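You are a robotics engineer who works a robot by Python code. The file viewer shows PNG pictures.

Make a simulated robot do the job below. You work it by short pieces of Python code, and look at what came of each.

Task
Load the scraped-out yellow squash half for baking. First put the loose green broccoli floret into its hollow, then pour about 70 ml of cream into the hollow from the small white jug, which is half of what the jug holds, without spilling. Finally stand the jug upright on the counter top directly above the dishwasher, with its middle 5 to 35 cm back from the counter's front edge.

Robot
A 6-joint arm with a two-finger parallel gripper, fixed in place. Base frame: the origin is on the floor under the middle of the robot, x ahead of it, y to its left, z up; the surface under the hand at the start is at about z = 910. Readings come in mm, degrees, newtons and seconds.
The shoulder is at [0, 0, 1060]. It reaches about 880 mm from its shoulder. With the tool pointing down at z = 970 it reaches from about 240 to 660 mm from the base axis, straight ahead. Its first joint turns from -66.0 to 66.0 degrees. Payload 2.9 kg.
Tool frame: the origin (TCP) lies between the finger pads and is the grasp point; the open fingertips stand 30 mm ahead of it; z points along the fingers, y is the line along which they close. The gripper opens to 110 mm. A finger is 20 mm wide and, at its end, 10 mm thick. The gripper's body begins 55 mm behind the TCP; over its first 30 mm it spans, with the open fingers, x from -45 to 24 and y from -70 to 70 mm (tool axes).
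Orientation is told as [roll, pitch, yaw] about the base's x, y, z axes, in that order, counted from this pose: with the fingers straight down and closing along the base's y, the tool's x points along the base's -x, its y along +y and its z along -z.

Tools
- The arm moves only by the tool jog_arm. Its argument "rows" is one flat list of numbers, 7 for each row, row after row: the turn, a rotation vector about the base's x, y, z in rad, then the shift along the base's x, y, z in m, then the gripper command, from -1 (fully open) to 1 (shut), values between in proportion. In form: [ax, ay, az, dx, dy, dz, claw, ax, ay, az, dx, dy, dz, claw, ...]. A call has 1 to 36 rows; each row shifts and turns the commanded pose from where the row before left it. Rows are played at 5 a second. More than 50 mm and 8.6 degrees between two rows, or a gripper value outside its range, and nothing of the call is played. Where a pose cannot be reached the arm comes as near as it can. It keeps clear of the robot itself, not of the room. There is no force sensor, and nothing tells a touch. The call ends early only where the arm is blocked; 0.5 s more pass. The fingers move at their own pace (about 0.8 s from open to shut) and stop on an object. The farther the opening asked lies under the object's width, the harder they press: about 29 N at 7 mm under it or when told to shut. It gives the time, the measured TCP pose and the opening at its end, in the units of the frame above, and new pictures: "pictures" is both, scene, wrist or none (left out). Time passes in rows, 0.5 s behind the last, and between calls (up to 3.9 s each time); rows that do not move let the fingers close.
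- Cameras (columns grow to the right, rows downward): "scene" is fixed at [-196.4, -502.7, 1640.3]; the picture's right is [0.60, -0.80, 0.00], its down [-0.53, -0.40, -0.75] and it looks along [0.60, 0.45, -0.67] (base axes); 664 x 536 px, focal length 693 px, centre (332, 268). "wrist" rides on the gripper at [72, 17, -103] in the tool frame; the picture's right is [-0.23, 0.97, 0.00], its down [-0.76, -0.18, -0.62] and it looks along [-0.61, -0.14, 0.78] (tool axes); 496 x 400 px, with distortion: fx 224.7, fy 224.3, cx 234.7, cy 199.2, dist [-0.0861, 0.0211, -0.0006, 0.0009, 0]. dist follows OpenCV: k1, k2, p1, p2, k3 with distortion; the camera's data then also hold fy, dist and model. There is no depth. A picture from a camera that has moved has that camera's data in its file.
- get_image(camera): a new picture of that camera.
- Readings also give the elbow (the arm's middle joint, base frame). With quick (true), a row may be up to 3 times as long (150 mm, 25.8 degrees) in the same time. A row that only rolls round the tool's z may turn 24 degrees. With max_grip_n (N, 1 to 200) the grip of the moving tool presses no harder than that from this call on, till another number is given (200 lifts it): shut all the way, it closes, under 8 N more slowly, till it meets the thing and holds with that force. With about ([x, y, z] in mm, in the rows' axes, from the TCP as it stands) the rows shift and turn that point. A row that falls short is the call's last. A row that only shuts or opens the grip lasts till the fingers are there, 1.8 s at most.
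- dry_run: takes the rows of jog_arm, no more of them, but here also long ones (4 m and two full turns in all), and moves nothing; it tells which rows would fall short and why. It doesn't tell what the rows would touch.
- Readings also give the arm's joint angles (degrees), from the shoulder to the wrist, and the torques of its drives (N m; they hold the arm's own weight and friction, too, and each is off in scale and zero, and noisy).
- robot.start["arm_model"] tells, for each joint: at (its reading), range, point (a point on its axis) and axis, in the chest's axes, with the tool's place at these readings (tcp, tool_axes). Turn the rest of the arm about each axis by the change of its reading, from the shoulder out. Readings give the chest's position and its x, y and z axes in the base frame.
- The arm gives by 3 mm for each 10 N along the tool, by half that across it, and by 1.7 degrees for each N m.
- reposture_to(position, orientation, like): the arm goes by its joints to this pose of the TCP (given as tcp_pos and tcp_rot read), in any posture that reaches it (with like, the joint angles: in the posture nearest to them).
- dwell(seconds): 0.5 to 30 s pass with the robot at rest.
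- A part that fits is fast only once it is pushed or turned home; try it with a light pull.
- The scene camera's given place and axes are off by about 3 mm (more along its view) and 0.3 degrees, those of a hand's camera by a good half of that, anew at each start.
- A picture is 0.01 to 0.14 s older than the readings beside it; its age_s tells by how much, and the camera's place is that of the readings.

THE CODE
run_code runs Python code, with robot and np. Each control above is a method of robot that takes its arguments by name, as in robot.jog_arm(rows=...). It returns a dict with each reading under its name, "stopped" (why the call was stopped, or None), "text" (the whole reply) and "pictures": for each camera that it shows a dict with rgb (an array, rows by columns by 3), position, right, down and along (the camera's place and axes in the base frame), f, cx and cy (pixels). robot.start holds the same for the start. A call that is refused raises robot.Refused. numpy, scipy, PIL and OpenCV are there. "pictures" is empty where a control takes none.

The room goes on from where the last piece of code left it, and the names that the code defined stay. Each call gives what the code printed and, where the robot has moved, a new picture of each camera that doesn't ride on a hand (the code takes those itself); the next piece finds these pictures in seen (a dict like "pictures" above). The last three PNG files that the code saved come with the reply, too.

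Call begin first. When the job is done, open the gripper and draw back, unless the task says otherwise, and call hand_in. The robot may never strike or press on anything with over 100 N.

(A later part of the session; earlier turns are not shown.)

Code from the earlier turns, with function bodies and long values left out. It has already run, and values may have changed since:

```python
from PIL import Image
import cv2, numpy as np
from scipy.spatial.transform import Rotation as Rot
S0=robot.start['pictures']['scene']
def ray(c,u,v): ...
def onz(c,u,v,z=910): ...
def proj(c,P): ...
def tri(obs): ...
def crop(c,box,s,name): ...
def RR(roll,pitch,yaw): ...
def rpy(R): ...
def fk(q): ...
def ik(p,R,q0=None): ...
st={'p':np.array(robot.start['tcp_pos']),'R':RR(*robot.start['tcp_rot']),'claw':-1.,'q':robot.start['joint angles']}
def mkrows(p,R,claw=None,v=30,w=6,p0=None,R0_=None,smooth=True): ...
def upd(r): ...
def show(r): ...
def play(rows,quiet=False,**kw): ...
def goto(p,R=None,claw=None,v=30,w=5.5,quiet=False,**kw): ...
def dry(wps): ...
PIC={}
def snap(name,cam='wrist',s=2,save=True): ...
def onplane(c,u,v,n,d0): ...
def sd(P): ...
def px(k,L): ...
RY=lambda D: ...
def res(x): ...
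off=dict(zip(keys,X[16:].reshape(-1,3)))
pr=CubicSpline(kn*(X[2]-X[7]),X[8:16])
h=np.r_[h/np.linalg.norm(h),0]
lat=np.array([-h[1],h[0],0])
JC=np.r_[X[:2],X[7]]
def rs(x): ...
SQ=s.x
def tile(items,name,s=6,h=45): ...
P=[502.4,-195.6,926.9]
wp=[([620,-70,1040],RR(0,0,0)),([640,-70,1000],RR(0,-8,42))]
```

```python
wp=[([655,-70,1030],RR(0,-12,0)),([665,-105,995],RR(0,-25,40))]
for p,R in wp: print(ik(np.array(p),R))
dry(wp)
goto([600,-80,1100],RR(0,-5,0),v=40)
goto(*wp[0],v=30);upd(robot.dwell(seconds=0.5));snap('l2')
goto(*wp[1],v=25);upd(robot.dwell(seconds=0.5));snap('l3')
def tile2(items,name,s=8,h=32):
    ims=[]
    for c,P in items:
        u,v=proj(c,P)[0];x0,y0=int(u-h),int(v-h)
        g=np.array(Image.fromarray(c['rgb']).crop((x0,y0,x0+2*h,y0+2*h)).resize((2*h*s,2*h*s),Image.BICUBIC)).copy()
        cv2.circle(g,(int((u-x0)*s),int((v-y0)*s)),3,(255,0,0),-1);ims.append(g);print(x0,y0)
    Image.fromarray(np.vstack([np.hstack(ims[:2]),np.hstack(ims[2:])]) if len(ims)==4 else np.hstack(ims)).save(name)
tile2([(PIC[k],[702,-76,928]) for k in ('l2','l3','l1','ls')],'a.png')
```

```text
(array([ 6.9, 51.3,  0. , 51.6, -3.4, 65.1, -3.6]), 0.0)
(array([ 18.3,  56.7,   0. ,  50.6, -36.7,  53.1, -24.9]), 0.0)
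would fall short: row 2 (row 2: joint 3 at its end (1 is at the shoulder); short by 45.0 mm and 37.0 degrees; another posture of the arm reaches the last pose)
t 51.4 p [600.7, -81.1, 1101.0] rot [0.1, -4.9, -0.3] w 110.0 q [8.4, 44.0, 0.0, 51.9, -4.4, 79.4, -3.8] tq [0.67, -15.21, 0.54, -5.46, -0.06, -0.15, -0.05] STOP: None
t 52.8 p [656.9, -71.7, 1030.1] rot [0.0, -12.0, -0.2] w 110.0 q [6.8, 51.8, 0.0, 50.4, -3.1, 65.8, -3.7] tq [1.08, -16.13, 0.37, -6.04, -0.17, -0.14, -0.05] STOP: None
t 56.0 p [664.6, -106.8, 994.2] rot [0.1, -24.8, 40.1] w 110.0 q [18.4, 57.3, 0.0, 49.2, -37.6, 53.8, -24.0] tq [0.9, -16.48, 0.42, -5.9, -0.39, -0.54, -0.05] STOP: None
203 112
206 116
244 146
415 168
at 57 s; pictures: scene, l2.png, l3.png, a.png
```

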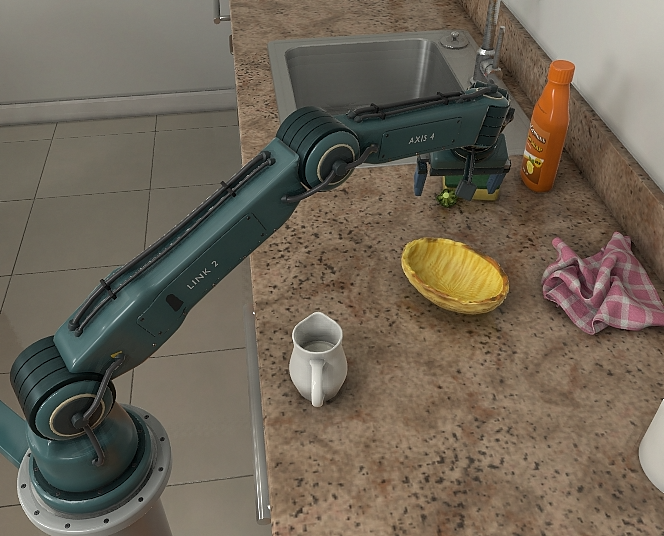

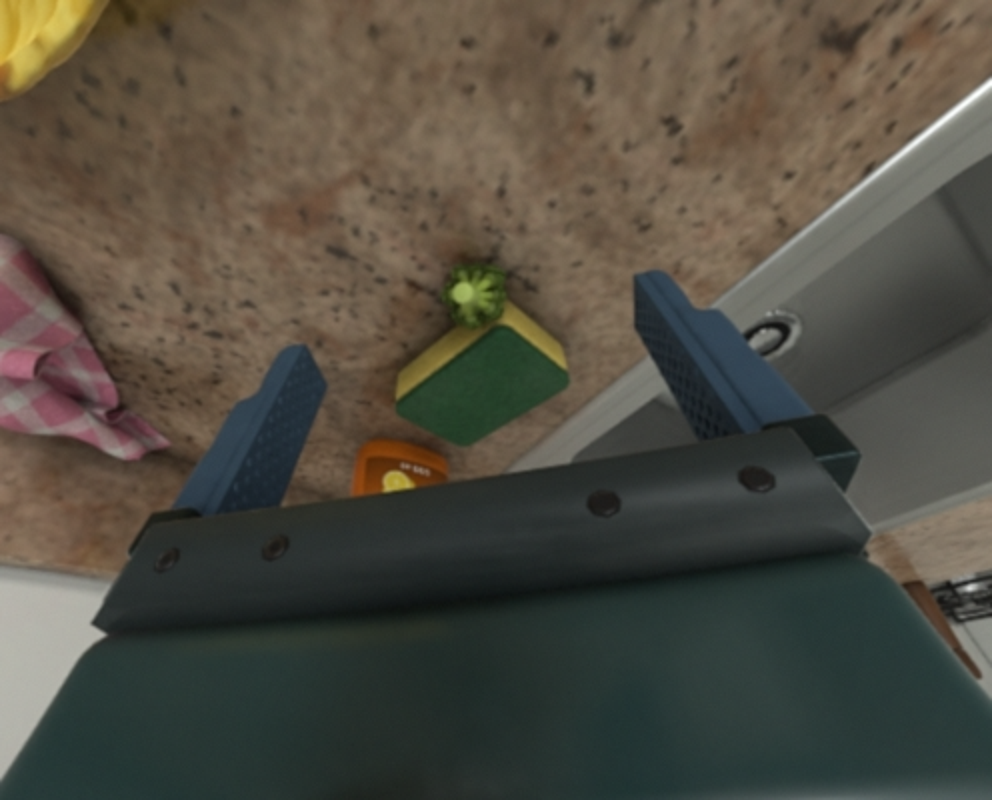

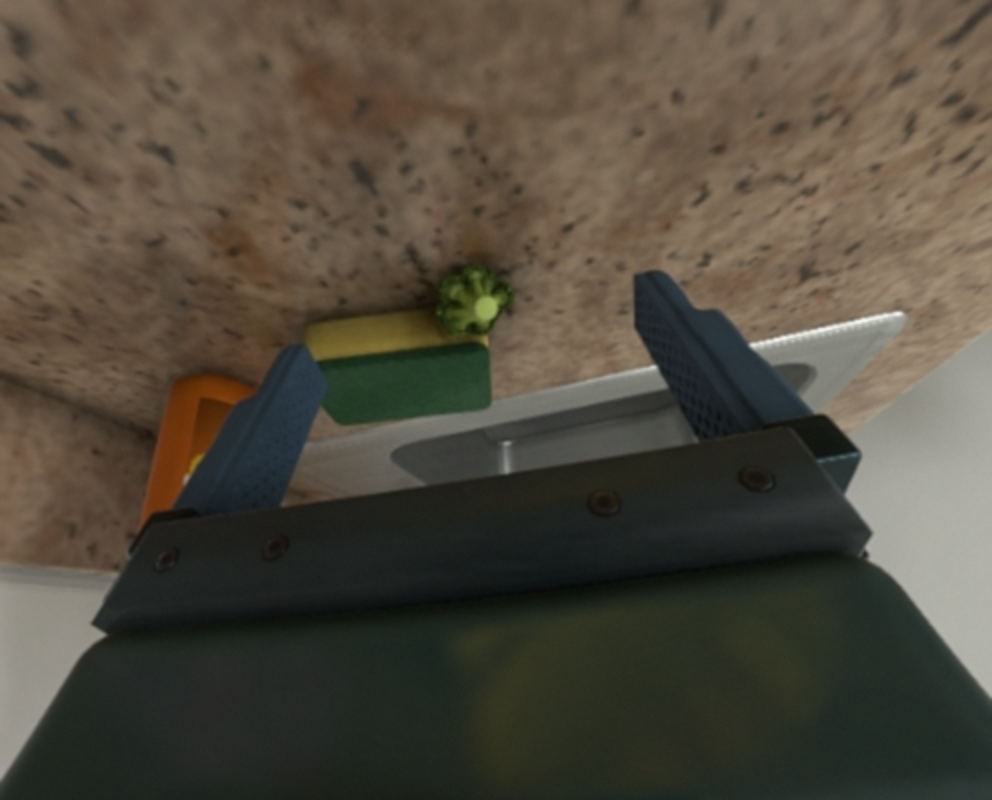

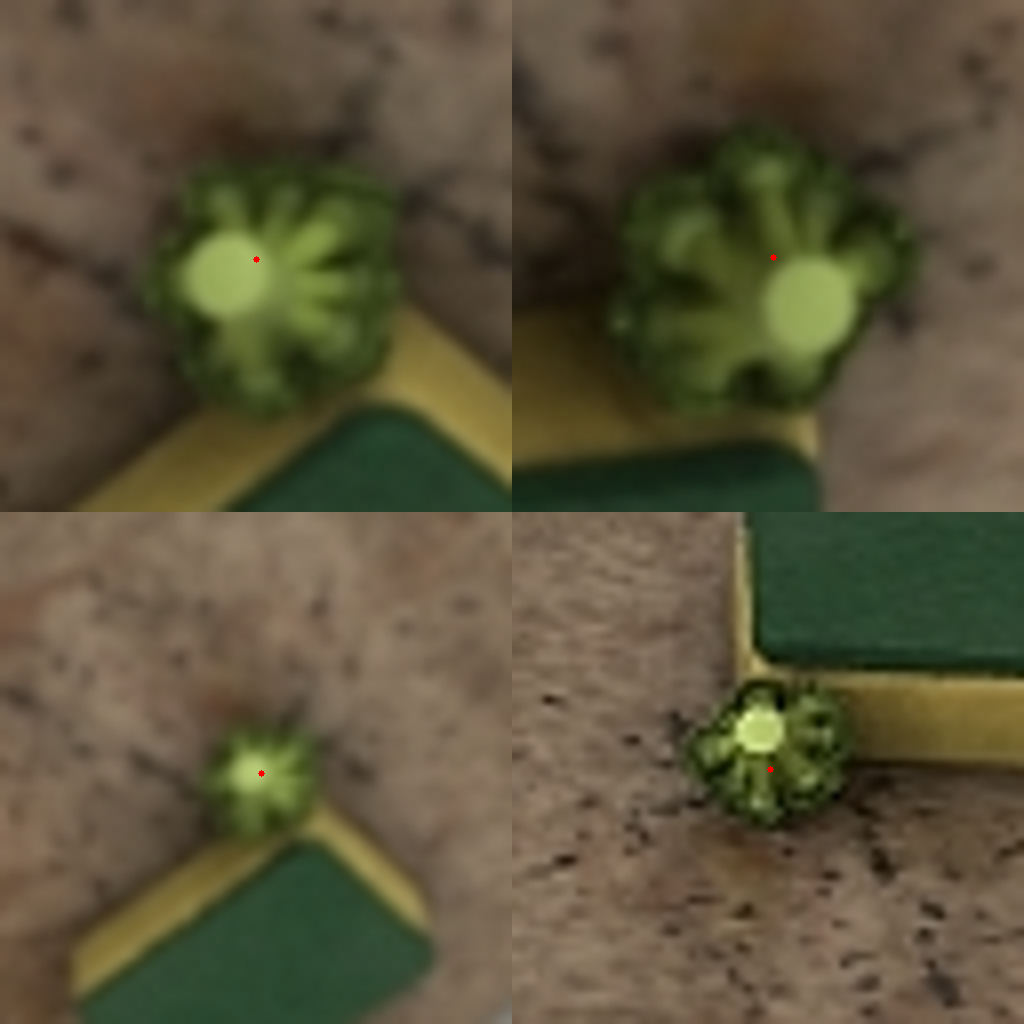

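```python
stalk=tri([(PIC['l2'],203+227/8,112+275/8),(PIC['l3'],206+297/8,116+304/8),(PIC['l1'],244+250/8,146+260/8),(PIC['ls'],415+249/8,168+219/8)])
head=tri([(PIC['l2'],203+278/8,112+283/8),(PIC['l3'],206+243/8,116+272/8),(PIC['l1'],244+263/8,146+268/8),(PIC['ls'],415+260/8,168+238/8)])
print(stalk,head); d=stalk[0]-head[0];print(d,np.linalg.norm(d),np.degrees(np.arctan2(-d[1],-d[0])),np.degrees(np.arccos(d[2]/np.linalg.norm(d))))
print('sponge top corners',tri([(PIC['l2'],503/2,322/2),(PIC['l3'],488/2,343/2)]),onz(PIC['l2'],395/2,405/2,940),onz(PIC['l3'],312/2,360/2,940))
print('sponge bottom',onz(PIC['l3'],307/2,324/2),onz(PIC['l3'],435/2,309/2),onz(PIC['l2'],398/2,372/2),onz(PIC['l2'],508/2,302/2))
c=PIC['l3'];print(np.linalg.norm(head[0]-c['position']), 90/8/224.7*np.linalg.norm(stalk[0]-c['position']))
crop(PIC['j4'],(70,140,130,200),12,'a.png');crop(PIC['b4'],(180,120,300,220),8,'b.png')
```

```text
(array([690.9, -78.8, 944.2]), [1.1, 1.1, 1.6, 1.4]) (array([705.5, -75. , 928.4]), [1.0, 1.6, 1.5, 1.9])
[-14.6  -3.8  15.8] 21.844354165616505 14.651924642155178 43.60369460094785
sponge top corners (array([718. , -62.9, 939.7]), [0.1, 0.1]) [ 766.1 -139.2  940. ] [ 757.9 -135.5  940. ]
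sponge bottom [ 771.5 -137.5  910. ] [736.9 -79.7 910. ] [ 768.1 -139.8  910. ] [729.8 -59.2 910. ]
205.45448227244617 9.238431483582543
at 57 s; pictures: a.png, b.png
```

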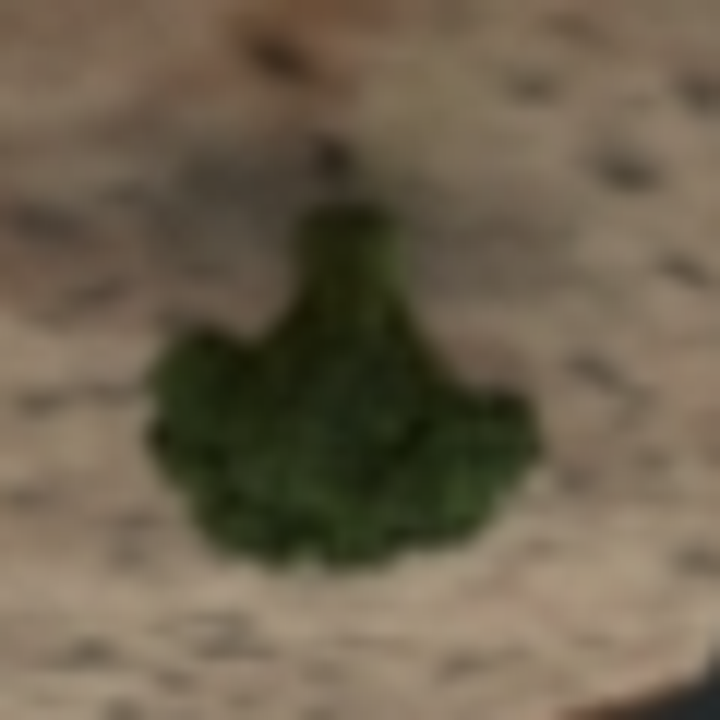

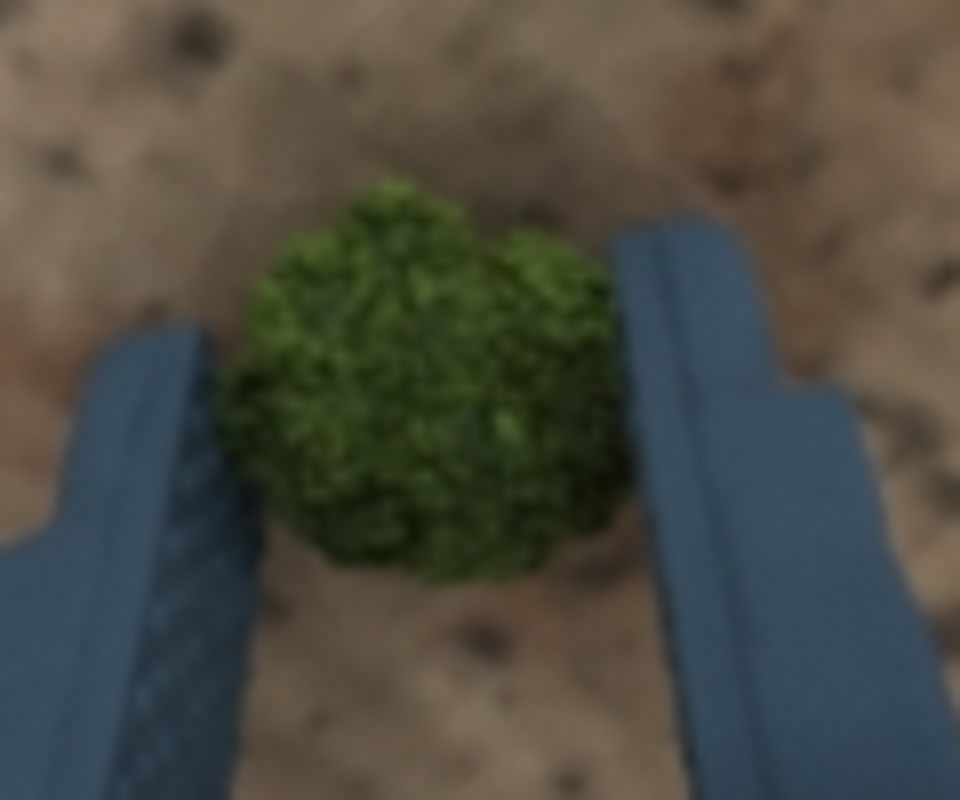

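```python
def chk(wps,v=30,w=5.5):
    p0,Ra=st['p'],st['R'];rows=[]
    for p,R in wps:
        rows+=mkrows(p,R,None,45,8,p0,Ra,smooth=False);p0,Ra=np.array(p,float),R
    t=robot.dry_run(rows=[float(x) for row in rows[:36] for x in row])['text'];print(t,len(rows));assert 'every row' in t
def claw_for(w): return 1-2*w/110
Rg=RR(0,-33,14);sdir=(head[0]-stalk[0])/np.linalg.norm(head[0]-stalk[0])
tip=stalk[0]+9*sdir;Pg=tip-30*Rg[:,2];print(Pg,ik(Pg,Rg))
pre=Pg-22*Rg[:,2]
chk([(pre,Rg),(Pg,Rg)])
goto(st['p']+[0,0,5],claw=claw_for(28),v=20);play([[0,0,0,0,0,0,claw_for(28)]]*3)
goto(pre,Rg,v=12,w=4);upd(robot.dwell(seconds=0.5));c=snap('l4')
crop(c,(180,110,300,210),8,'a.png')
print((proj(c,[stalk[0],head[0],st['mp']+30*st['mR'][:,2]])-[180,110])*8)
```

```text
[681.1 -81.2 962.8] (array([ 12.3,  51.1,   0. ,  70.6, -15.7,  27.2, -15.1]), 0.0)
every row is in reach 5
t 57.8 p [665.9, -106.4, 1000.9] rot [0.2, -25.0, 39.9] w 95.0 q [18.4, 57.2, 0.0, 48.2, -38.4, 54.7, -22.8] tq [0.3, -16.46, 0.51, -5.99, -0.39, -0.32, -0.02] STOP: None
t 59.1 p [665.8, -106.3, 1000.9] rot [0.2, -25.0, 39.9] w 74.0 q [18.4, 57.2, 0.0, 48.2, -38.4, 54.7, -22.8] tq [0.89, -16.44, 0.59, -5.78, -0.28, -0.42, -0.04] STOP: None
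t 61.9 p [670.8, -84.6, 981.9] rot [0.0, -33.0, 14.0] w 31.8 q [12.9, 48.2, 0.0, 72.4, -16.3, 28.3, -15.1] tq [1.11, -16.15, 0.54, -5.5, -0.37, -0.72, -0.09] STOP: None
[[440.6 317. ]
 [451.1 255.8]
 [438.  421.6]]
at 62 s; pictures: scene, l4.png, a.png
```

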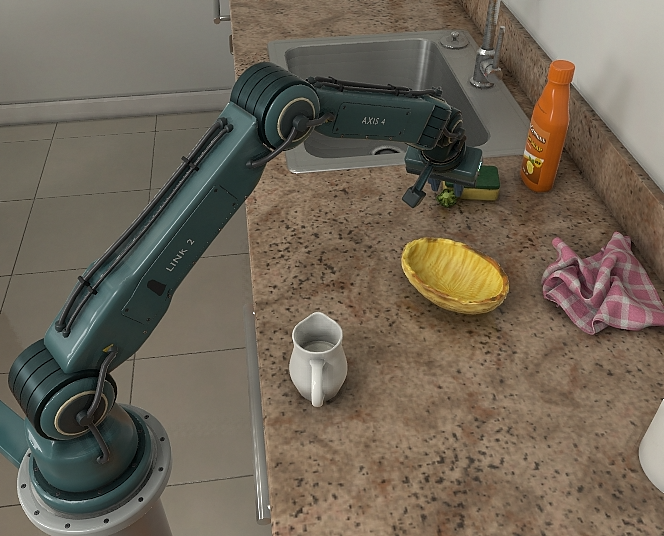

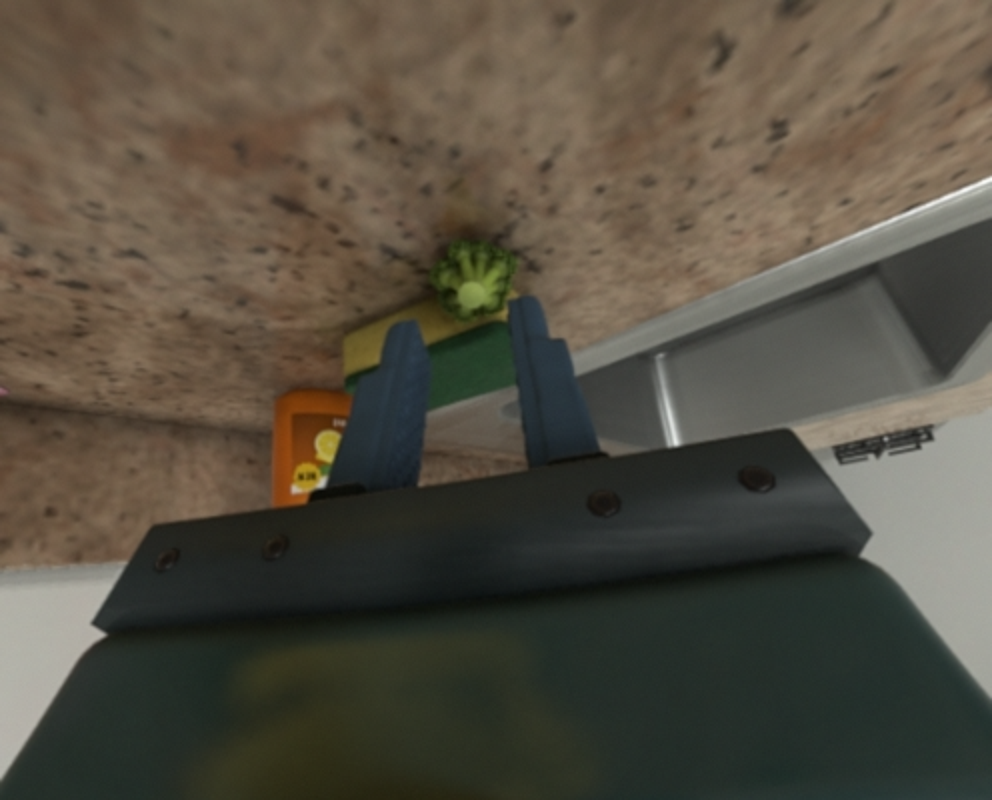

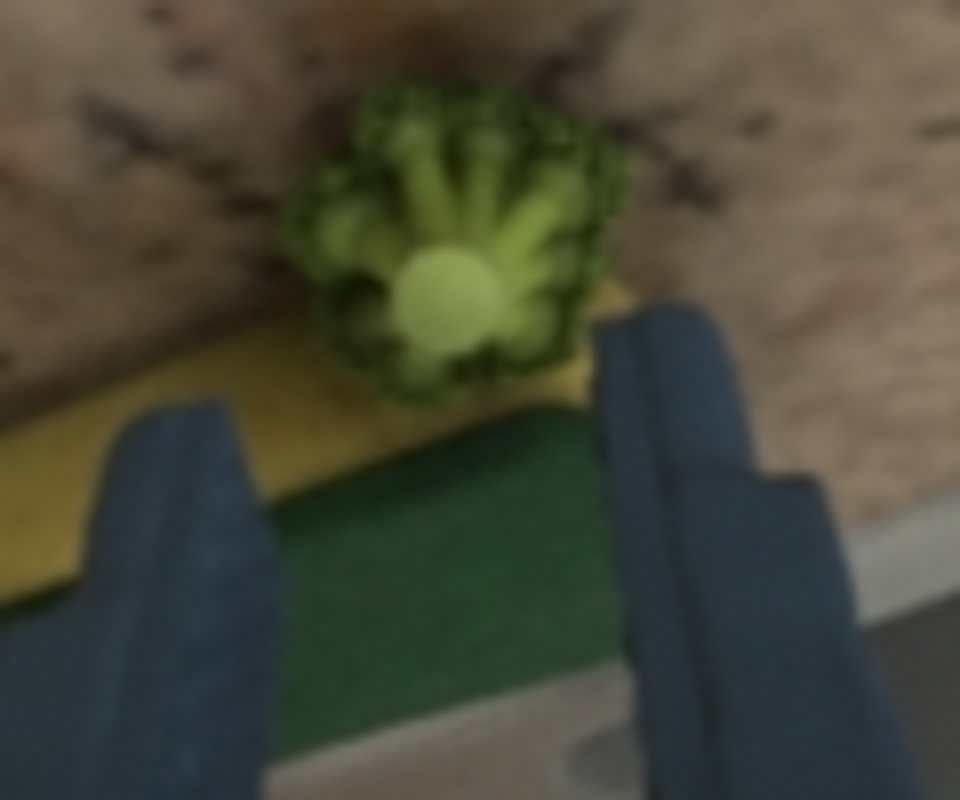

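```python
stalk=tri([(PIC['l2'],203+227/8,112+275/8),(PIC['l3'],206+297/8,116+304/8),(PIC['l4'],180+448/8,110+300/8),(PIC['l4'],180+448/8,110+300/8),(PIC['ls'],415+249/8,168+219/8)]);print(stalk)
tip=stalk[0]+9*sdir;Pg=tip-30*Rg[:,2];print(Pg)
goto(Pg-(st['mp']-st['p']),Rg,v=6);upd(robot.dwell(seconds=0.5));c=snap('l5',save=False);crop(c,(180,110,300,210),8,'a.png')
print(st['mR'].T@(stalk[0]-st['mp']))
play([[0,0,0,0,0,0,1]]*10,max_grip_n=7)
c=snap('l6',save=False);crop(c,(180,110,300,210),8,'b.png')
```

```text
(array([693. , -77.7, 942. ]), [0.5, 0.7, 0.7, 0.7, 1.8])
[683.2 -80.1 960.6]
t 64.5 p [683.3, -80.0, 959.7] rot [0.0, -33.0, 13.8] w 28.8 q [12.1, 51.6, 0.0, 69.5, -15.7, 27.7, -14.8] tq [0.43, -16.51, 0.53, -5.31, -0.21, -0.68, -0.04] STOP: None
[ 1.4 -0.7 20.5]
t 69.0 p [683.3, -79.8, 961.0] rot [0.1, -33.0, 13.9] w 10.0 q [12.1, 51.5, 0.0, 69.7, -15.7, 27.6, -14.8] tq [0.89, -15.08, 0.47, -5.16, -0.24, -0.38, -0.08] STOP: None
at 69 s; pictures: scene, a.png, b.png
```

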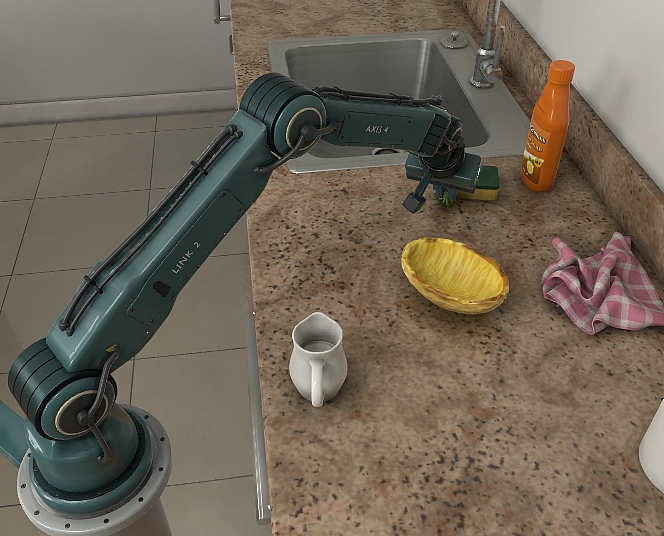

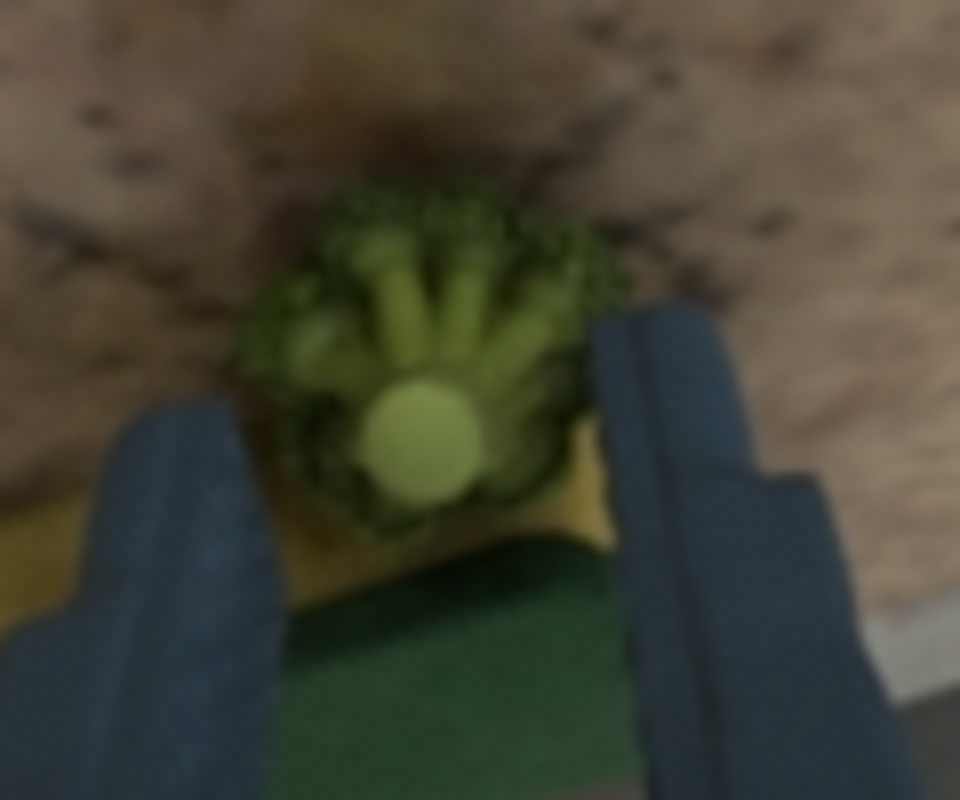

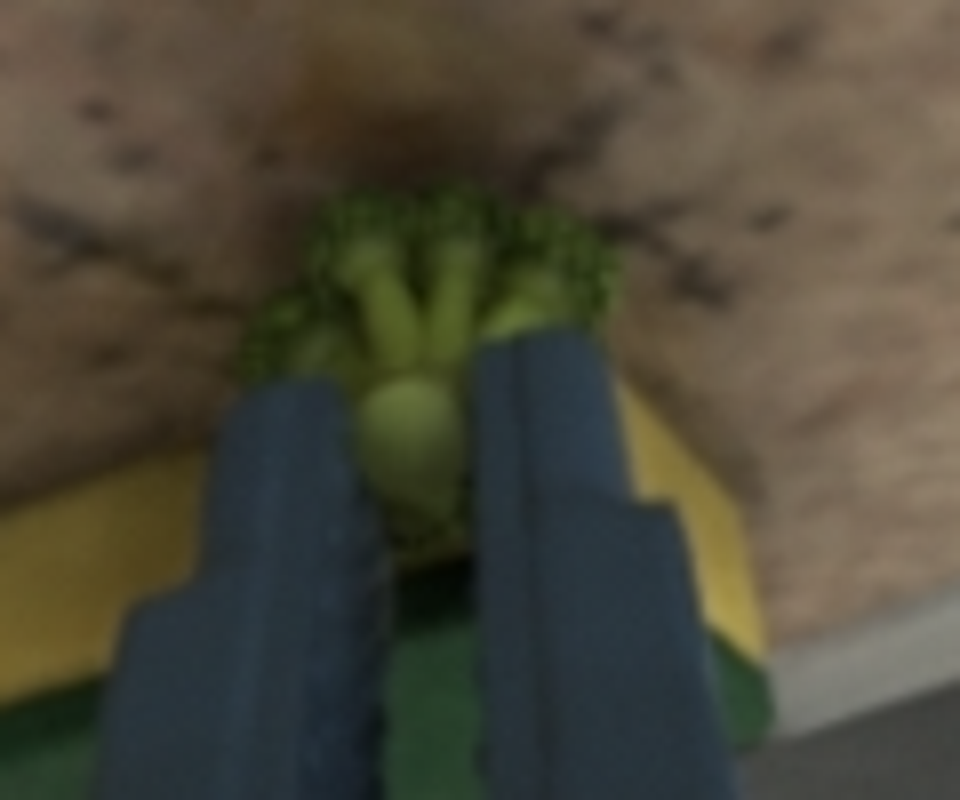

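```python
goto(st['p']+[-6,-3,14],v=4);upd(robot.dwell(seconds=3));show(st['r'])
c=snap('l7',save=False);crop(c,(180,110,300,210),8,'a.png')
```

```text
t 70.5 p [677.5, -83.7, 975.0] rot [0.1, -33.0, 13.9] w 10.0 q [12.5, 49.8, 0.0, 70.5, -16.0, 28.6, -14.8] tq [0.81, -16.19, 0.64, -5.29, -0.32, -0.57, -0.01] STOP: None
t 73.5 p [677.3, -83.4, 975.0] rot [0.1, -33.0, 13.9] w 10.0 q [12.5, 49.7, 0.0, 70.6, -16.0, 28.6, -14.8] tq [0.92, -15.76, 0.57, -5.77, -0.31, -0.62, -0.06] STOP: None
at 74 s; pictures: scene, a.png
```

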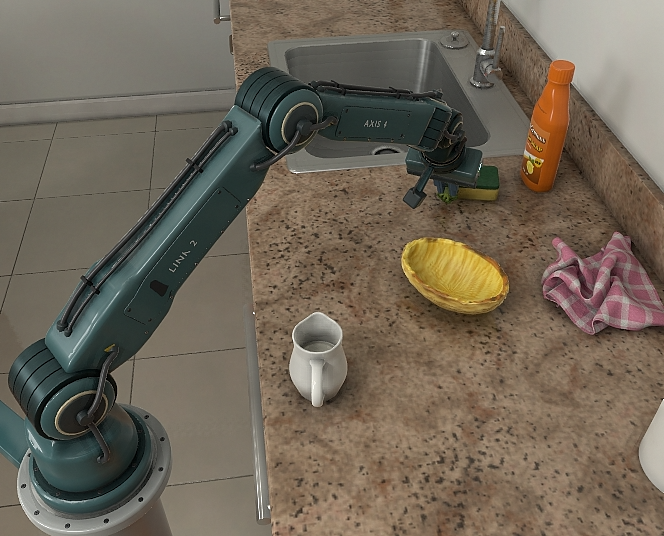

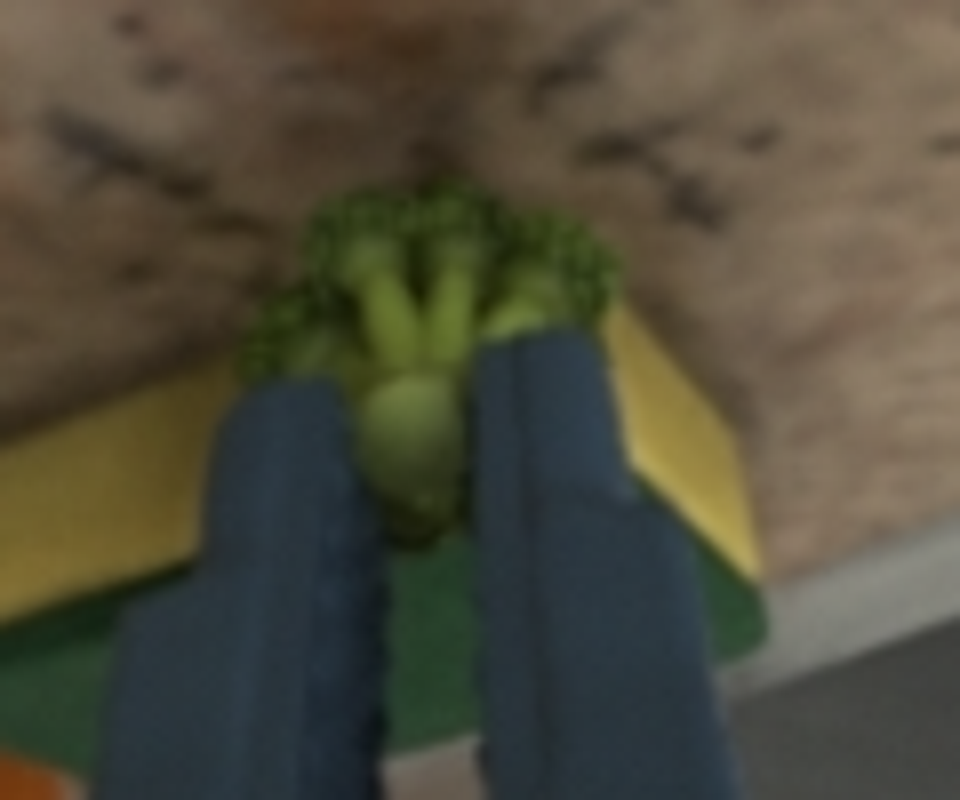

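```python
wp=[([620,-110,1020],RR(0,-12,3)),([575,-150,1045],RR(0,0,-6)),([505,-203,1045],RR(0,0,-6)),([505,-203,1005],RR(0,0,-6))]
chk(wp)
for p,R in wp:
    goto(p,R,v=14,w=3); assert st['w']>7
upd(robot.dwell(seconds=0.5));c=snap('l8')
```

```text
every row is in reach 8
t 76.3 p [621.3, -111.5, 1020.0] rot [0.1, -12.2, 2.9] w 10.0 q [11.8, 46.3, 0.0, 63.0, -6.2, 58.8, -9.1] tq [1.08, -14.86, 0.53, -6.02, -0.21, -0.11, -0.1] STOP: None
t 78.4 p [576.4, -148.9, 1044.2] rot [-0.3, 0.1, -6.1] w 10.0 q [14.4, 46.1, 0.0, 58.0, 1.2, 75.9, -9.5] tq [0.92, -15.17, 0.23, -5.66, 0.07, 0.05, -0.1] STOP: None
t 80.7 p [507.3, -203.0, 1044.7] rot [-0.3, 0.0, -6.1] w 10.0 q [21.7, 37.0, 0.0, 75.0, 0.7, 68.0, -16.3] tq [0.87, -13.94, 0.32, -5.38, 0.07, 0.04, -0.12] STOP: None
t 82.0 p [507.3, -202.4, 1004.1] rot [-0.3, 0.1, -6.1] w 10.0 q [21.7, 39.4, 0.0, 78.3, 0.6, 62.4, -16.2] tq [0.77, -13.61, 0.48, -5.68, -0.08, -0.07, -0.08] STOP: None
at 82 s; pictures: scene, l8.png
```

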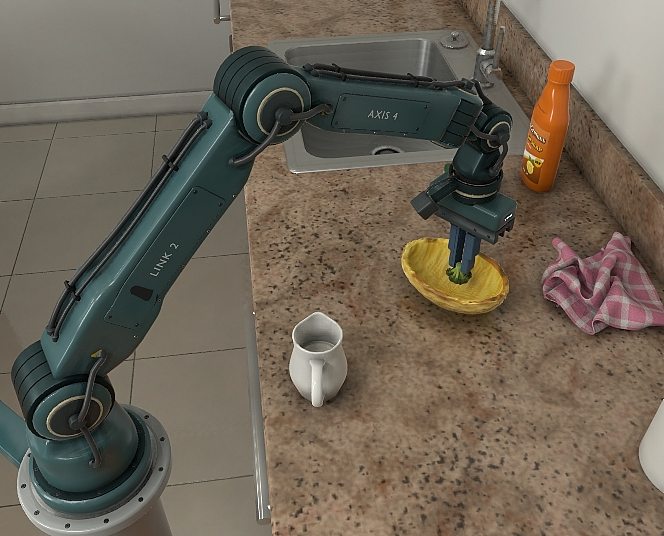

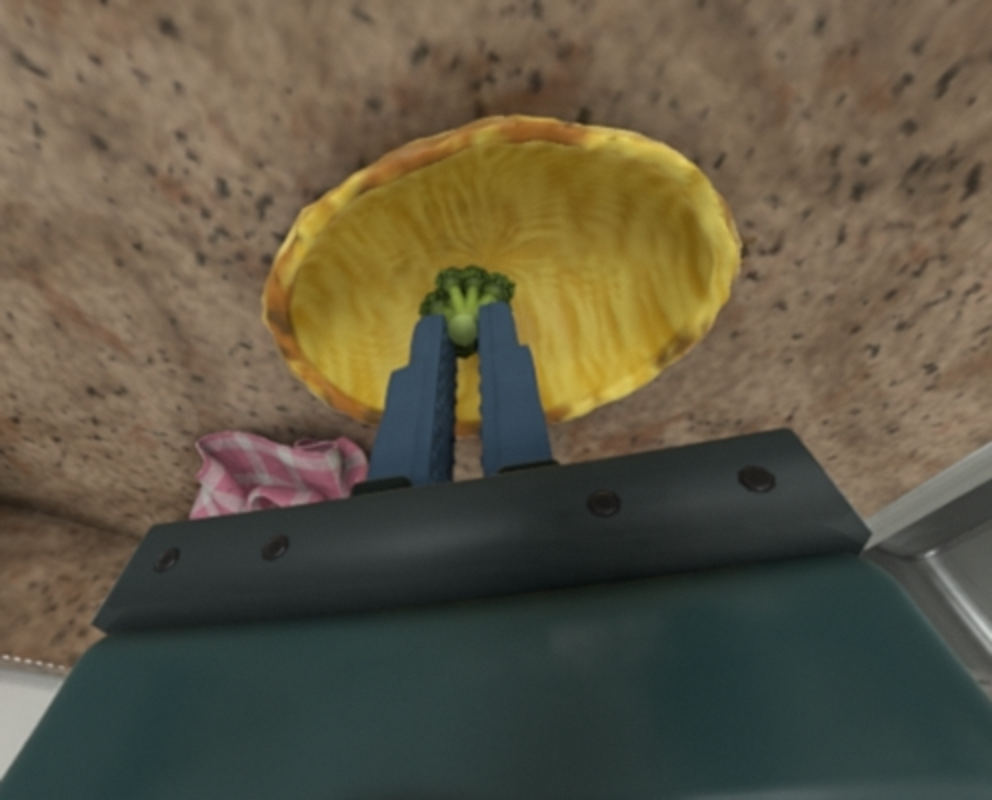

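```python
goto([505,-204,984.5],v=5)
play([[0,0,0,0,0,0,claw_for(30)]]*8)
goto([505,-204,1050],v=15);upd(robot.dwell(seconds=1.5));c=snap('l9')
```

```text
t 84.1 p [506.0, -203.5, 984.4] rot [-0.3, 0.1, -6.1] w 10.0 q [21.7, 40.8, 0.0, 79.6, 0.6, 59.5, -16.1] tq [0.82, -13.83, 0.54, -4.98, -0.06, -0.09, -0.06] STOP: None
t 86.3 p [505.7, -203.7, 984.4] rot [0.2, -0.3, -6.1] w 29.8 q [22.0, 40.6, 0.0, 79.9, -0.3, 59.1, -15.7] tq [0.77, -13.7, 0.55, -5.2, -0.03, 0.01, -0.07] STOP: None
t 88.1 p [506.6, -204.4, 1050.0] rot [0.1, -0.3, -6.1] w 29.8 q [22.1, 36.7, 0.0, 74.4, -0.4, 68.6, -15.6] tq [0.84, -13.65, 0.55, -5.5, -0.05, 0.07, -0.11] STOP: None
at 90 s; pictures: scene, l9.png
```

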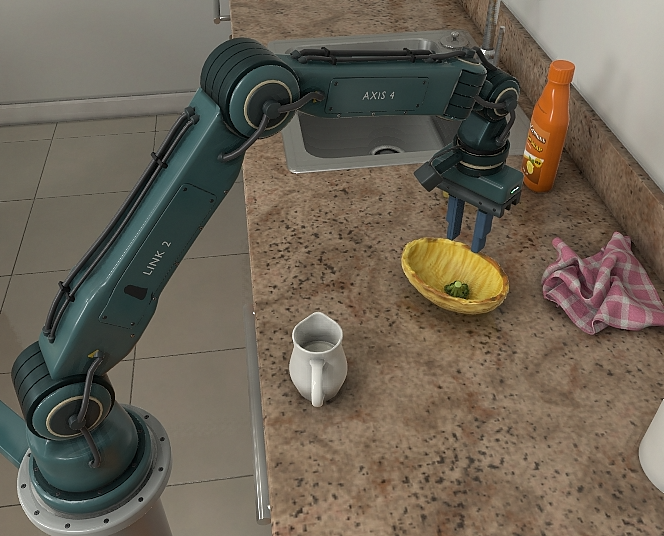

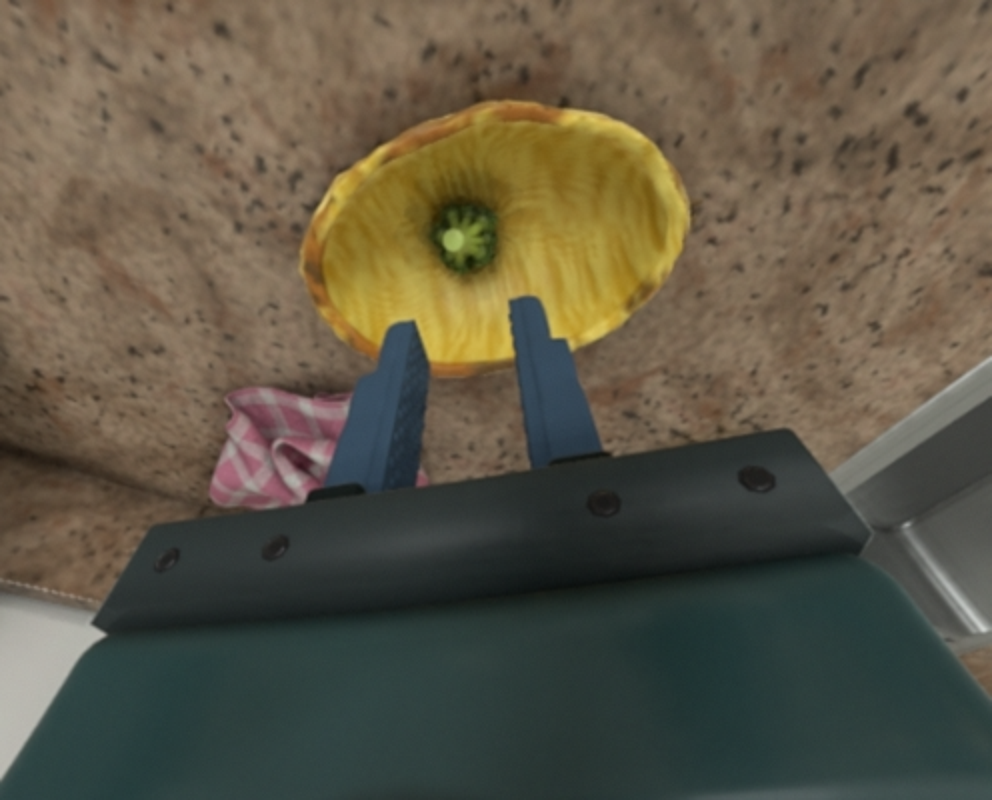

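```python
for p in [(228,370),(240,430),(262,500),(275,545),(280,575),(275,612),(265,650),(255,683)]:
    o,d=ray(PIC['j4'],*px('j4',[p])[0]);o=o+off['j4'];P=o+d*((JC-o)@lat)/(d@lat)-JC;print(p,round(P@h,1),round(P[2],1),round(float(pr(P[2])),1))
g=np.mgrid[-40:42:1.,-40:40:1.,0:100:1.].reshape(3,-1).T+.5
def model(wall,floor,scale=1.):
    ang=np.arctan2(g[:,1],g[:,0]);rr=np.hypot(g[:,0],g[:,1])
    spout=7.8*np.clip((g[:,2]-80)/20,0,1)**1.5*np.exp(-(ang/0.42)**2)
    return g[(rr<pr(g[:,2])*scale-wall+spout)&(g[:,2]>floor)]
for wall,floor in [(2.5,3),(3,5),(4,6)]:
    V=model(wall,floor);lev=np.sort(V[:,2])[140000];lip=np.array([38.6-wall,0,100])
    out=[]
    for th in range(48,90,2):
        t=np.radians(th);up=np.array([-np.sin(t),0,np.cos(t)])
        out.append((th,int((V@up<lip@up).sum()/1000)))
    print(wall,floor,'total',len(V)//1000,'level',lev,out)
HD=37.2
def jugR(head,tilt): return Rot.from_euler('ZY',[head,tilt],degrees=True).as_matrix()
for inc in (25,28,30,33):
    Rg=RR(0,-inc,HD);tipj=JC-50*h+[0,0,37];Pg=tipj-30*Rg[:,2]
    print(inc,Pg,ik(Pg,Rg,[55,10,0,120,-40,50,-80]),ik(Pg+[0,0,70],Rg,[55,10,0,120,-40,50,-80]),ik(Pg-30*h,Rg,[55,10,0,120,-40,50,-80]))
```

```text
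(228, 370) 38.1 29.4 36.3
(240, 430) 36.8 44.1 36.7
(262, 500) 33.6 60.8 32.9
(275, 545) 31.8 71.1 31.1
(280, 575) 31.5 77.6 29.8
(275, 612) 33.4 85.1 28.5
(265, 650) 36.3 92.5 28.5
(255, 683) 39.1 98.8 30.2
2.5 3 total 276 level 47.5 [(48, 169), (50, 160), (52, 150), (54, 139), (56, 129), (58, 117), (60, 105), (62, 94), (64, 83), (66, 72), (68, 61), (70, 51), (72, 42), (74, 33), (76, 25), (78, 18), (80, 12), (82, 7), (84, 3), (86, 1), (88, 0)]
3 5 total 263 level 50.5 [(48, 162), (50, 153), (52, 143), (54, 133), (56, 123), (58, 111), (60, 100), (62, 89), (64, 79), (66, 68), (68, 58), (70, 49), (72, 40), (74, 32), (76, 24), (78, 18), (80, 12), (82, 7), (84, 3), (86, 1), (88, 0)]
4 6 total 244 level 53.5 [(48, 153), (50, 145), (52, 136), (54, 126), (56, 117), (58, 106), (60, 96), (62, 85), (64, 75), (66, 65), (68, 56), (70, 47), (72, 39), (74, 31), (76, 23), (78, 17), (80, 11), (82, 6), (84, 3), (86, 1), (88, 0)]
25 [ 207.6 -176.6  974.7] (array([ 64. ,  11.2,   0. , 141.6, -27.7,  29.3, -87.9]), 2.5) (array([ 64. ,   1. ,   0. , 135.5, -32.9,  43.5, -78.3]), 6.0) (array([ 64. ,  10.5,   0. , 140.4, -23.4,  31.7, -89.4]), 21.2)
28 [ 206.5 -177.5  974. ] (array([ 64. ,  12. ,   0. , 141.4, -28.9,  29. , -87.6]), 11.2) (array([ 64. ,   1.7,   0. , 135.5, -34. ,  42.9, -77.8]), 14.8) (array([ 64. ,  11.3,   0. , 140.2, -24.5,  31.5, -89. ]), 30.1)
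30 [ 205.7 -178.   973.5] (array([ 64. ,  12.5,   0. , 141.3, -29.6,  28.8, -87.4]), 17.1) (array([ 64. ,   2.2,   0. , 135.5, -34.8,  42.4, -77.5]), 20.6) (array([ 64. ,  11.8,   0. , 140. , -25.3,  31.3, -88.8]), 36.0)
33 [ 204.7 -178.8  972.7] (array([ 64. ,  13.4,   0. , 141.1, -30.8,  28.4, -87.2]), 25.7) (array([ 64. ,   3. ,   0. , 135.5, -36. ,  41.7, -77. ]), 29.3) (array([ 64. ,  12.5,   0. , 139.9, -26.5,  31.1, -88.5]), 44.8)
at 90 s; pictures: none, as the robot has not moved
```

```python
inc=20
Rg=RR(0,-inc,HD);tipj=JC-52*h+[0,0,35];Pg=tipj-30*Rg[:,2]
q0=[55,10,0,120,-40,50,-80]
for dz in (0,40,80,120): print(dz,ik(Pg+[0,0,dz],Rg,q0))
RJ0=jugR(HD,0)
T_R=RJ0.T@Rg;T_p=RJ0.T@(Pg-JC);print(T_p)
LIP=np.array([37.5,0,100.])
def tool_from_lip(L,head,tilt):
    RJ=jugR(head,tilt);return np.array(L)+RJ@(T_p-LIP),RJ@T_R
SC=np.array([506.5,-194,969.])
zz,aa=np.meshgrid(np.arange(0,101,2.),np.radians(np.arange(0,360,5.)));zz=zz.ravel();aa=aa.ravel();aw=(aa+np.pi)%(2*np.pi)-np.pi
rr=pr(zz)+8.3*np.clip((zz-70)/30,0,1)*np.exp(-(aw/.42)**2)
JS=np.c_[rr*np.cos(aa),rr*np.sin(aa),zz]
t=np.radians(np.arange(0,360,3.));c_,s_=np.cos(SQ[5]),np.sin(SQ[5])
RIM=np.vstack([np.c_[SC[0]+(74+e)*np.cos(t)*c_-(51+e)*np.sin(t)*s_,SC[1]+(74+e)*np.cos(t)*s_+(51+e)*np.sin(t)*c_,970+0*t] for e in (0,5,9)])
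from scipy.spatial import cKDTree
RT=cKDTree(RIM)
def clear(L,head,tilt):
    P=(JS-LIP)@jugR(head,tilt).T+L;return round(RT.query(P)[0].min(),1),round(P[:,2].min()-910,1)
for head in (-96,-110,-80):
  u=np.array([np.cos(np.radians(head)),np.sin(np.radians(head)),0])
  for tilt,back,z in [(0,60,1090),(20,50,1065),(40,38,1032),(52,34,1016),(60,32,1008),(67,32,1003)]:
    L=SC-back*u;L[2]=z;p,R=tool_from_lip(L,head,tilt);print(head,tilt,p,ik(p,R,[20,30,0,80,0,70,70]),clear(L,head,tilt))
```

```text
0 (array([ 60.2,   9.8,   0. , 141.4, -22.9,  29.4, -86.1]), 0.0)
40 (array([ 60.7,   3.6,   0. , 138.3, -25.5,  38.1, -82. ]), 0.0)
80 (array([ 61.5,  -1.2,   0. , 134.2, -29.3,  46.3, -77.2]), 0.0)
120 (array([ 62.6,  -4.8,   0. , 129.3, -34.8,  53.8, -71.1]), 0.0)
[-62.3   0.   63.2]
-96 0 [ 523.2  -35.1 1053.2] (array([-8.4, 37.9,  0. , 75.8, 47.8, 63.4, 60.7]), 0.0) (np.float64(20.0), np.float64(80.0))
-96 20 [ 522.9  -38.5 1064.5] (array([ 4.2, 32.6,  0. , 79.4, -0. , 68.1, 91.8]), 0.0) (np.float64(11.6), np.float64(64.5))
-96 40 [ 521.   -56.7 1067.9] (array([ 18.8,  37.1,   0. ,  74.5, -50.4,  64.3, 123.9]), 0.0) (np.float64(7.8), np.float64(51.9))
-96 52 [ 519.5  -70.3 1072. ] (array([ 25.4,  43.3,   0. ,  67.2, -75.2,  58.9, 140.3]), 0.0) (np.float64(6.6), np.float64(52.4))
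-96 60 [ 518.4  -80.9 1076. ] (array([ 28.9,  46.1,   0. ,  64.9, -84. ,  53.3, 144.5]), 4.8) (np.float64(7.8), np.float64(56.8))
-96 67 [ 517.5  -89.7 1080.4] (array([ 31.4,  45.7,   0. ,  68.7, -84. ,  47.8, 140.9]), 16.9) (np.float64(10.8), np.float64(63.2))
-110 0 [ 561.2  -43.9 1053.2] (array([-8. , 53.5,  0. , 46.4, 84. , 72.2, 35.3]), 6.7) (np.float64(20.0), np.float64(80.0))
-110 20 [ 560.   -47.1 1064.5] (array([  4.8,  38.9,   0. ,  68.1,  -0. ,  73. , 105.2]), 0.0) (np.float64(13.1), np.float64(64.5))
-110 40 [ 553.8  -64.3 1067.9] (array([ 18.4,  39.5,   0. ,  69.7, -46.9,  62.1, 135.1]), 0.0) (np.float64(8.8), np.float64(51.9))
-110 52 [ 549.1  -77.1 1072. ] (array([ 24.9,  42.1,   0. ,  68.8, -63.8,  53.9, 142.9]), 0.0) (np.float64(7.6), np.float64(52.4))
-110 60 [ 545.4  -87.1 1076. ] (array([ 28.8,  44.4,   0. ,  67.6, -72.9,  48.4, 146.3]), 0.0) (np.float64(8.6), np.float64(56.8))
-110 67 [ 542.4  -95.5 1080.4] (array([ 31.8,  46.7,   0. ,  66.1, -79.9,  43.3, 148.6]), 0.0) (np.float64(11.7), np.float64(63.2))
-80 0 [ 478.8  -36.7 1053.2] (array([-8. , 27. ,  0. , 94.5, 34.2, 52.6, 59.5]), 0.0) (np.float64(20.0), np.float64(80.0))
-80 20 [ 479.4  -40.  1064.5] (array([ 4.8, 26. ,  0. , 90.5,  0. , 63.5, 75.2]), 0.0) (np.float64(13.6), np.float64(64.5))
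-80 40 [ 482.6  -58.  1067.9] (array([ 19.7,  34.3,   0. ,  79.8, -52.3,  68. , 108.9]), 0.0) (np.float64(9.2), np.float64(51.9))
-80 52 [ 484.9  -71.5 1072. ] (array([ 25.9,  43.1,   0. ,  68.5, -84. ,  64.3, 133.5]), 5.1) (np.float64(8.0), np.float64(52.4))
-80 60 [ 486.8  -82.  1076. ] (array([ 28.8,  43. ,   0. ,  71.6, -84. ,  59. , 130.1]), 23.4) (np.float64(8.9), np.float64(56.8))
-80 67 [ 488.3  -90.7 1080.4] (array([ 31. ,  42.9,   0. ,  74.3, -84. ,  54.6, 127.7]), 40.5) (np.float64(12.0), np.float64(63.2))
at 90 s; pictures: none, as the robot has not moved
```

```python
for head in (-115,-120,-130,-140,60,75,84,95,110):
  u=np.array([np.cos(np.radians(head)),np.sin(np.radians(head)),0])
  for tilt,back,z in [(20,50,1065),(40,36,1032),(52,30,1016),(69,28,1003)]:
    L=SC-back*u;L[2]=z;p,R=tool_from_lip(L,head,tilt);print(head,tilt,p,ik(p,R,[20,30,0,80,0,70,70 if head<0 else -100]),clear(L,head,tilt))
```

```text
-115 20 [ 572.6  -52.3 1064.5] (array([  5.3,  41.3,   0. ,  63.7,  -0. ,  75. , 109.8]), 0.0) (np.float64(14.3), np.float64(64.5))
-115 40 [ 564.   -70.7 1067.9] (array([ 18.5,  40.3,   0. ,  68.2, -45.4,  61.5, 138.6]), 0.0) (np.float64(8.5), np.float64(51.9))
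-115 52 [ 557.4  -84.9 1072. ] (array([ 25.1,  41.7,   0. ,  69.2, -60.3,  52.4, 144.1]), 0.0) (np.float64(6.3), np.float64(52.4))
-115 69 [ 548.  -105.1 1082.9] (array([ 33. ,  45.6,   0. ,  68.7, -76.8,  39.9, 147.9]), 0.0) (np.float64(12.7), np.float64(66.6))
-120 20 [ 584.7  -58.6 1064.5] (array([  5.8,  43.8,   0. ,  59. ,  -0. ,  77.2, 114.3]), 0.0) (np.float64(15.8), np.float64(64.5))
-120 40 [ 574.6  -76.2 1067.9] (array([ 18.5,  41.2,   0. ,  66.5, -43.7,  61. , 142.2]), 0.0) (np.float64(9.4), np.float64(51.9))
-120 52 [ 566.7  -89.7 1072. ] (array([ 24.9,  41.4,   0. ,  69.7, -56.5,  50.7, 145.5]), 0.0) (np.float64(7.1), np.float64(52.4))
-120 69 [ 555.6 -109.  1082.9] (array([ 32.8,  43.9,   0. ,  71.8, -71.6,  37.4, 147. ]), 0.0) (np.float64(13.3), np.float64(66.6))
-130 20 [ 607.   -74.3 1064.5] (array([  7. ,  49.1,   0. ,  48.8,  -0. ,  82. , 123. ]), 0.0) (np.float64(18.8), np.float64(64.5))
-130 40 [ 594.   -89.8 1067.9] (array([ 18.5,  42.7,   0. ,  63.3, -39.9,  60.2, 148.7]), 0.0) (np.float64(11.7), np.float64(51.9))
-130 52 [ 583.9 -101.8 1072. ] (array([ 24.5,  40.8,   0. ,  70.5, -49.3,  47.7, 148.8]), 0.0) (np.float64(9.3), np.float64(52.4))
-130 69 [ 569.6 -118.9 1082.9] (array([ 32.4,  40.9,   0. ,  77. , -62.1,  32.2, 146.8]), 0.0) (np.float64(15.1), np.float64(66.6))
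-140 20 [ 626.3  -93.5 1064.5] (array([  8.5,  55.3,   0. ,  36.5,  -0.1,  88.1, 131.5]), 0.0) (np.float64(22.1), np.float64(64.5))
-140 40 [ 610.8 -106.6 1067.9] (array([ 18.7,  44.2,   0. ,  60.4, -35.5,  59.8, 154.7]), 0.0) (np.float64(14.4), np.float64(51.9))
-140 52 [ 598.8 -116.6 1072. ] (array([ 24. ,  40.3,   0. ,  71. , -42.3,  44.9, 152.6]), 0.0) (np.float64(12.0), np.float64(52.4))
-140 69 [ 581.7 -131.  1082.9] (array([ 31.6,  38.3,   0. ,  81.3, -53.4,  26.9, 148.3]), 0.0) (np.float64(17.2), np.float64(66.6))
60 20 [ 428.3 -329.4 1064.5] (array([ 37.6,  35.2,   0. ,  74.7,  -0. ,  70.1, -97.6]), 0.0) (np.float64(15.8), np.float64(64.5))
60 40 [ 438.4 -311.8 1067.9] (array([  23.2,   38.1,    0. ,   72.5,   49.2,   63.3, -128.7]), 0.0) (np.float64(9.4), np.float64(51.9))
60 52 [ 446.3 -298.3 1072. ] (array([  16.4,   42.9,    0. ,   67.7,   70.6,   56.9, -141.2]), 0.0) (np.float64(7.1), np.float64(52.4))
60 69 [ 457.4 -279.  1082.9] (array([   9.3,   46.6,    0. ,   67.4,   84. ,   44.4, -144.5]), 11.8) (np.float64(13.3), np.float64(66.6))
75 20 [ 466.  -345.  1064.5] (array([  36.6,   42.3,    0. ,   61.9,   -0. ,   75.9, -111.6]), 0.0) (np.float64(12.3), np.float64(64.5))
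75 40 [ 471.2 -325.4 1067.9] (array([  23.5,   40.6,    0. ,   67.6,   44.7,   61.3, -140. ]), 0.0) (np.float64(7.2), np.float64(51.9))
75 52 [ 475.3 -310.3 1072. ] (array([  17. ,   41.5,    0. ,   69.5,   58.7,   51.7, -144.6]), 0.0) (np.float64(5.0), np.float64(52.4))
75 69 [ 481.1 -288.8 1082.9] (array([   9.1,   44.9,    0. ,   70.1,   74.7,   38.9, -147.4]), 0.0) (np.float64(11.7), np.float64(66.6))
84 20 [ 490.1 -349.5 1064.5] (array([  35.6,   46.9,    0. ,   53.1,   -0. ,   80. , -119.5]), 0.0) (np.float64(11.6), np.float64(64.5))
84 40 [ 492.2 -329.3 1067.9] (array([  23.6,   42.1,    0. ,   64.7,   41.4,   60.5, -146.1]), 0.0) (np.float64(6.7), np.float64(51.9))
84 52 [ 493.9 -313.8 1072. ] (array([  17.4,   40.9,    0. ,   70.3,   52.1,   48.8, -147.4]), 0.0) (np.float64(4.7), np.float64(52.4))
84 69 [ 496.2 -291.6 1082.9] (array([   9.4,   42. ,    0. ,   75.1,   65.8,   34.3, -146.6]), 0.0) (np.float64(11.5), np.float64(66.6))
95 20 [ 520.1 -349.7 1064.5] (array([  34. ,   53.3,    0. ,   40.6,   -0. ,   86.1, -128.9]), 0.0) (np.float64(12.6), np.float64(64.5))
95 40 [ 518.3 -329.6 1067.9] (array([  23.4,   43.8,    0. ,   61.3,   36.9,   59.9, -152.9]), 0.0) (np.float64(7.4), np.float64(51.9))
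95 52 [ 517. -314. 1072.] (array([  17.9,   40.4,    0. ,   70.9,   44.3,   45.7, -151.4]), 0.0) (np.float64(5.2), np.float64(52.4))
95 69 [ 515.  -291.7 1082.9] (array([  10.2,   39. ,    0. ,   80.2,   56. ,   28.5, -147.6]), 0.0) (np.float64(11.9), np.float64(66.6))
110 20 [ 559.9 -340.9 1064.5] (array([  31.4,   68.1,    0. ,    9.8,    0. ,  101.6, -141.4]), 2.3) (np.float64(16.4), np.float64(64.5))
110 40 [ 553.  -321.9 1067.9] (array([  23. ,   45.8,    0. ,   57.2,   29.7,   59.7, -161. ]), 0.0) (np.float64(9.9), np.float64(51.9))
110 52 [ 547.7 -307.2 1072. ] (array([  18.6,   39.7,    0. ,   71.6,   33.9,   42. , -157.5]), 0.0) (np.float64(7.6), np.float64(52.4))
110 69 [ 540.  -286.2 1082.9] (array([  11.7,   35.6,    0. ,   85.5,   43.4,   20.8, -151.9]), 0.0) (np.float64(13.7), np.float64(66.6))
at 90 s; pictures: none, as the robot has not moved
```

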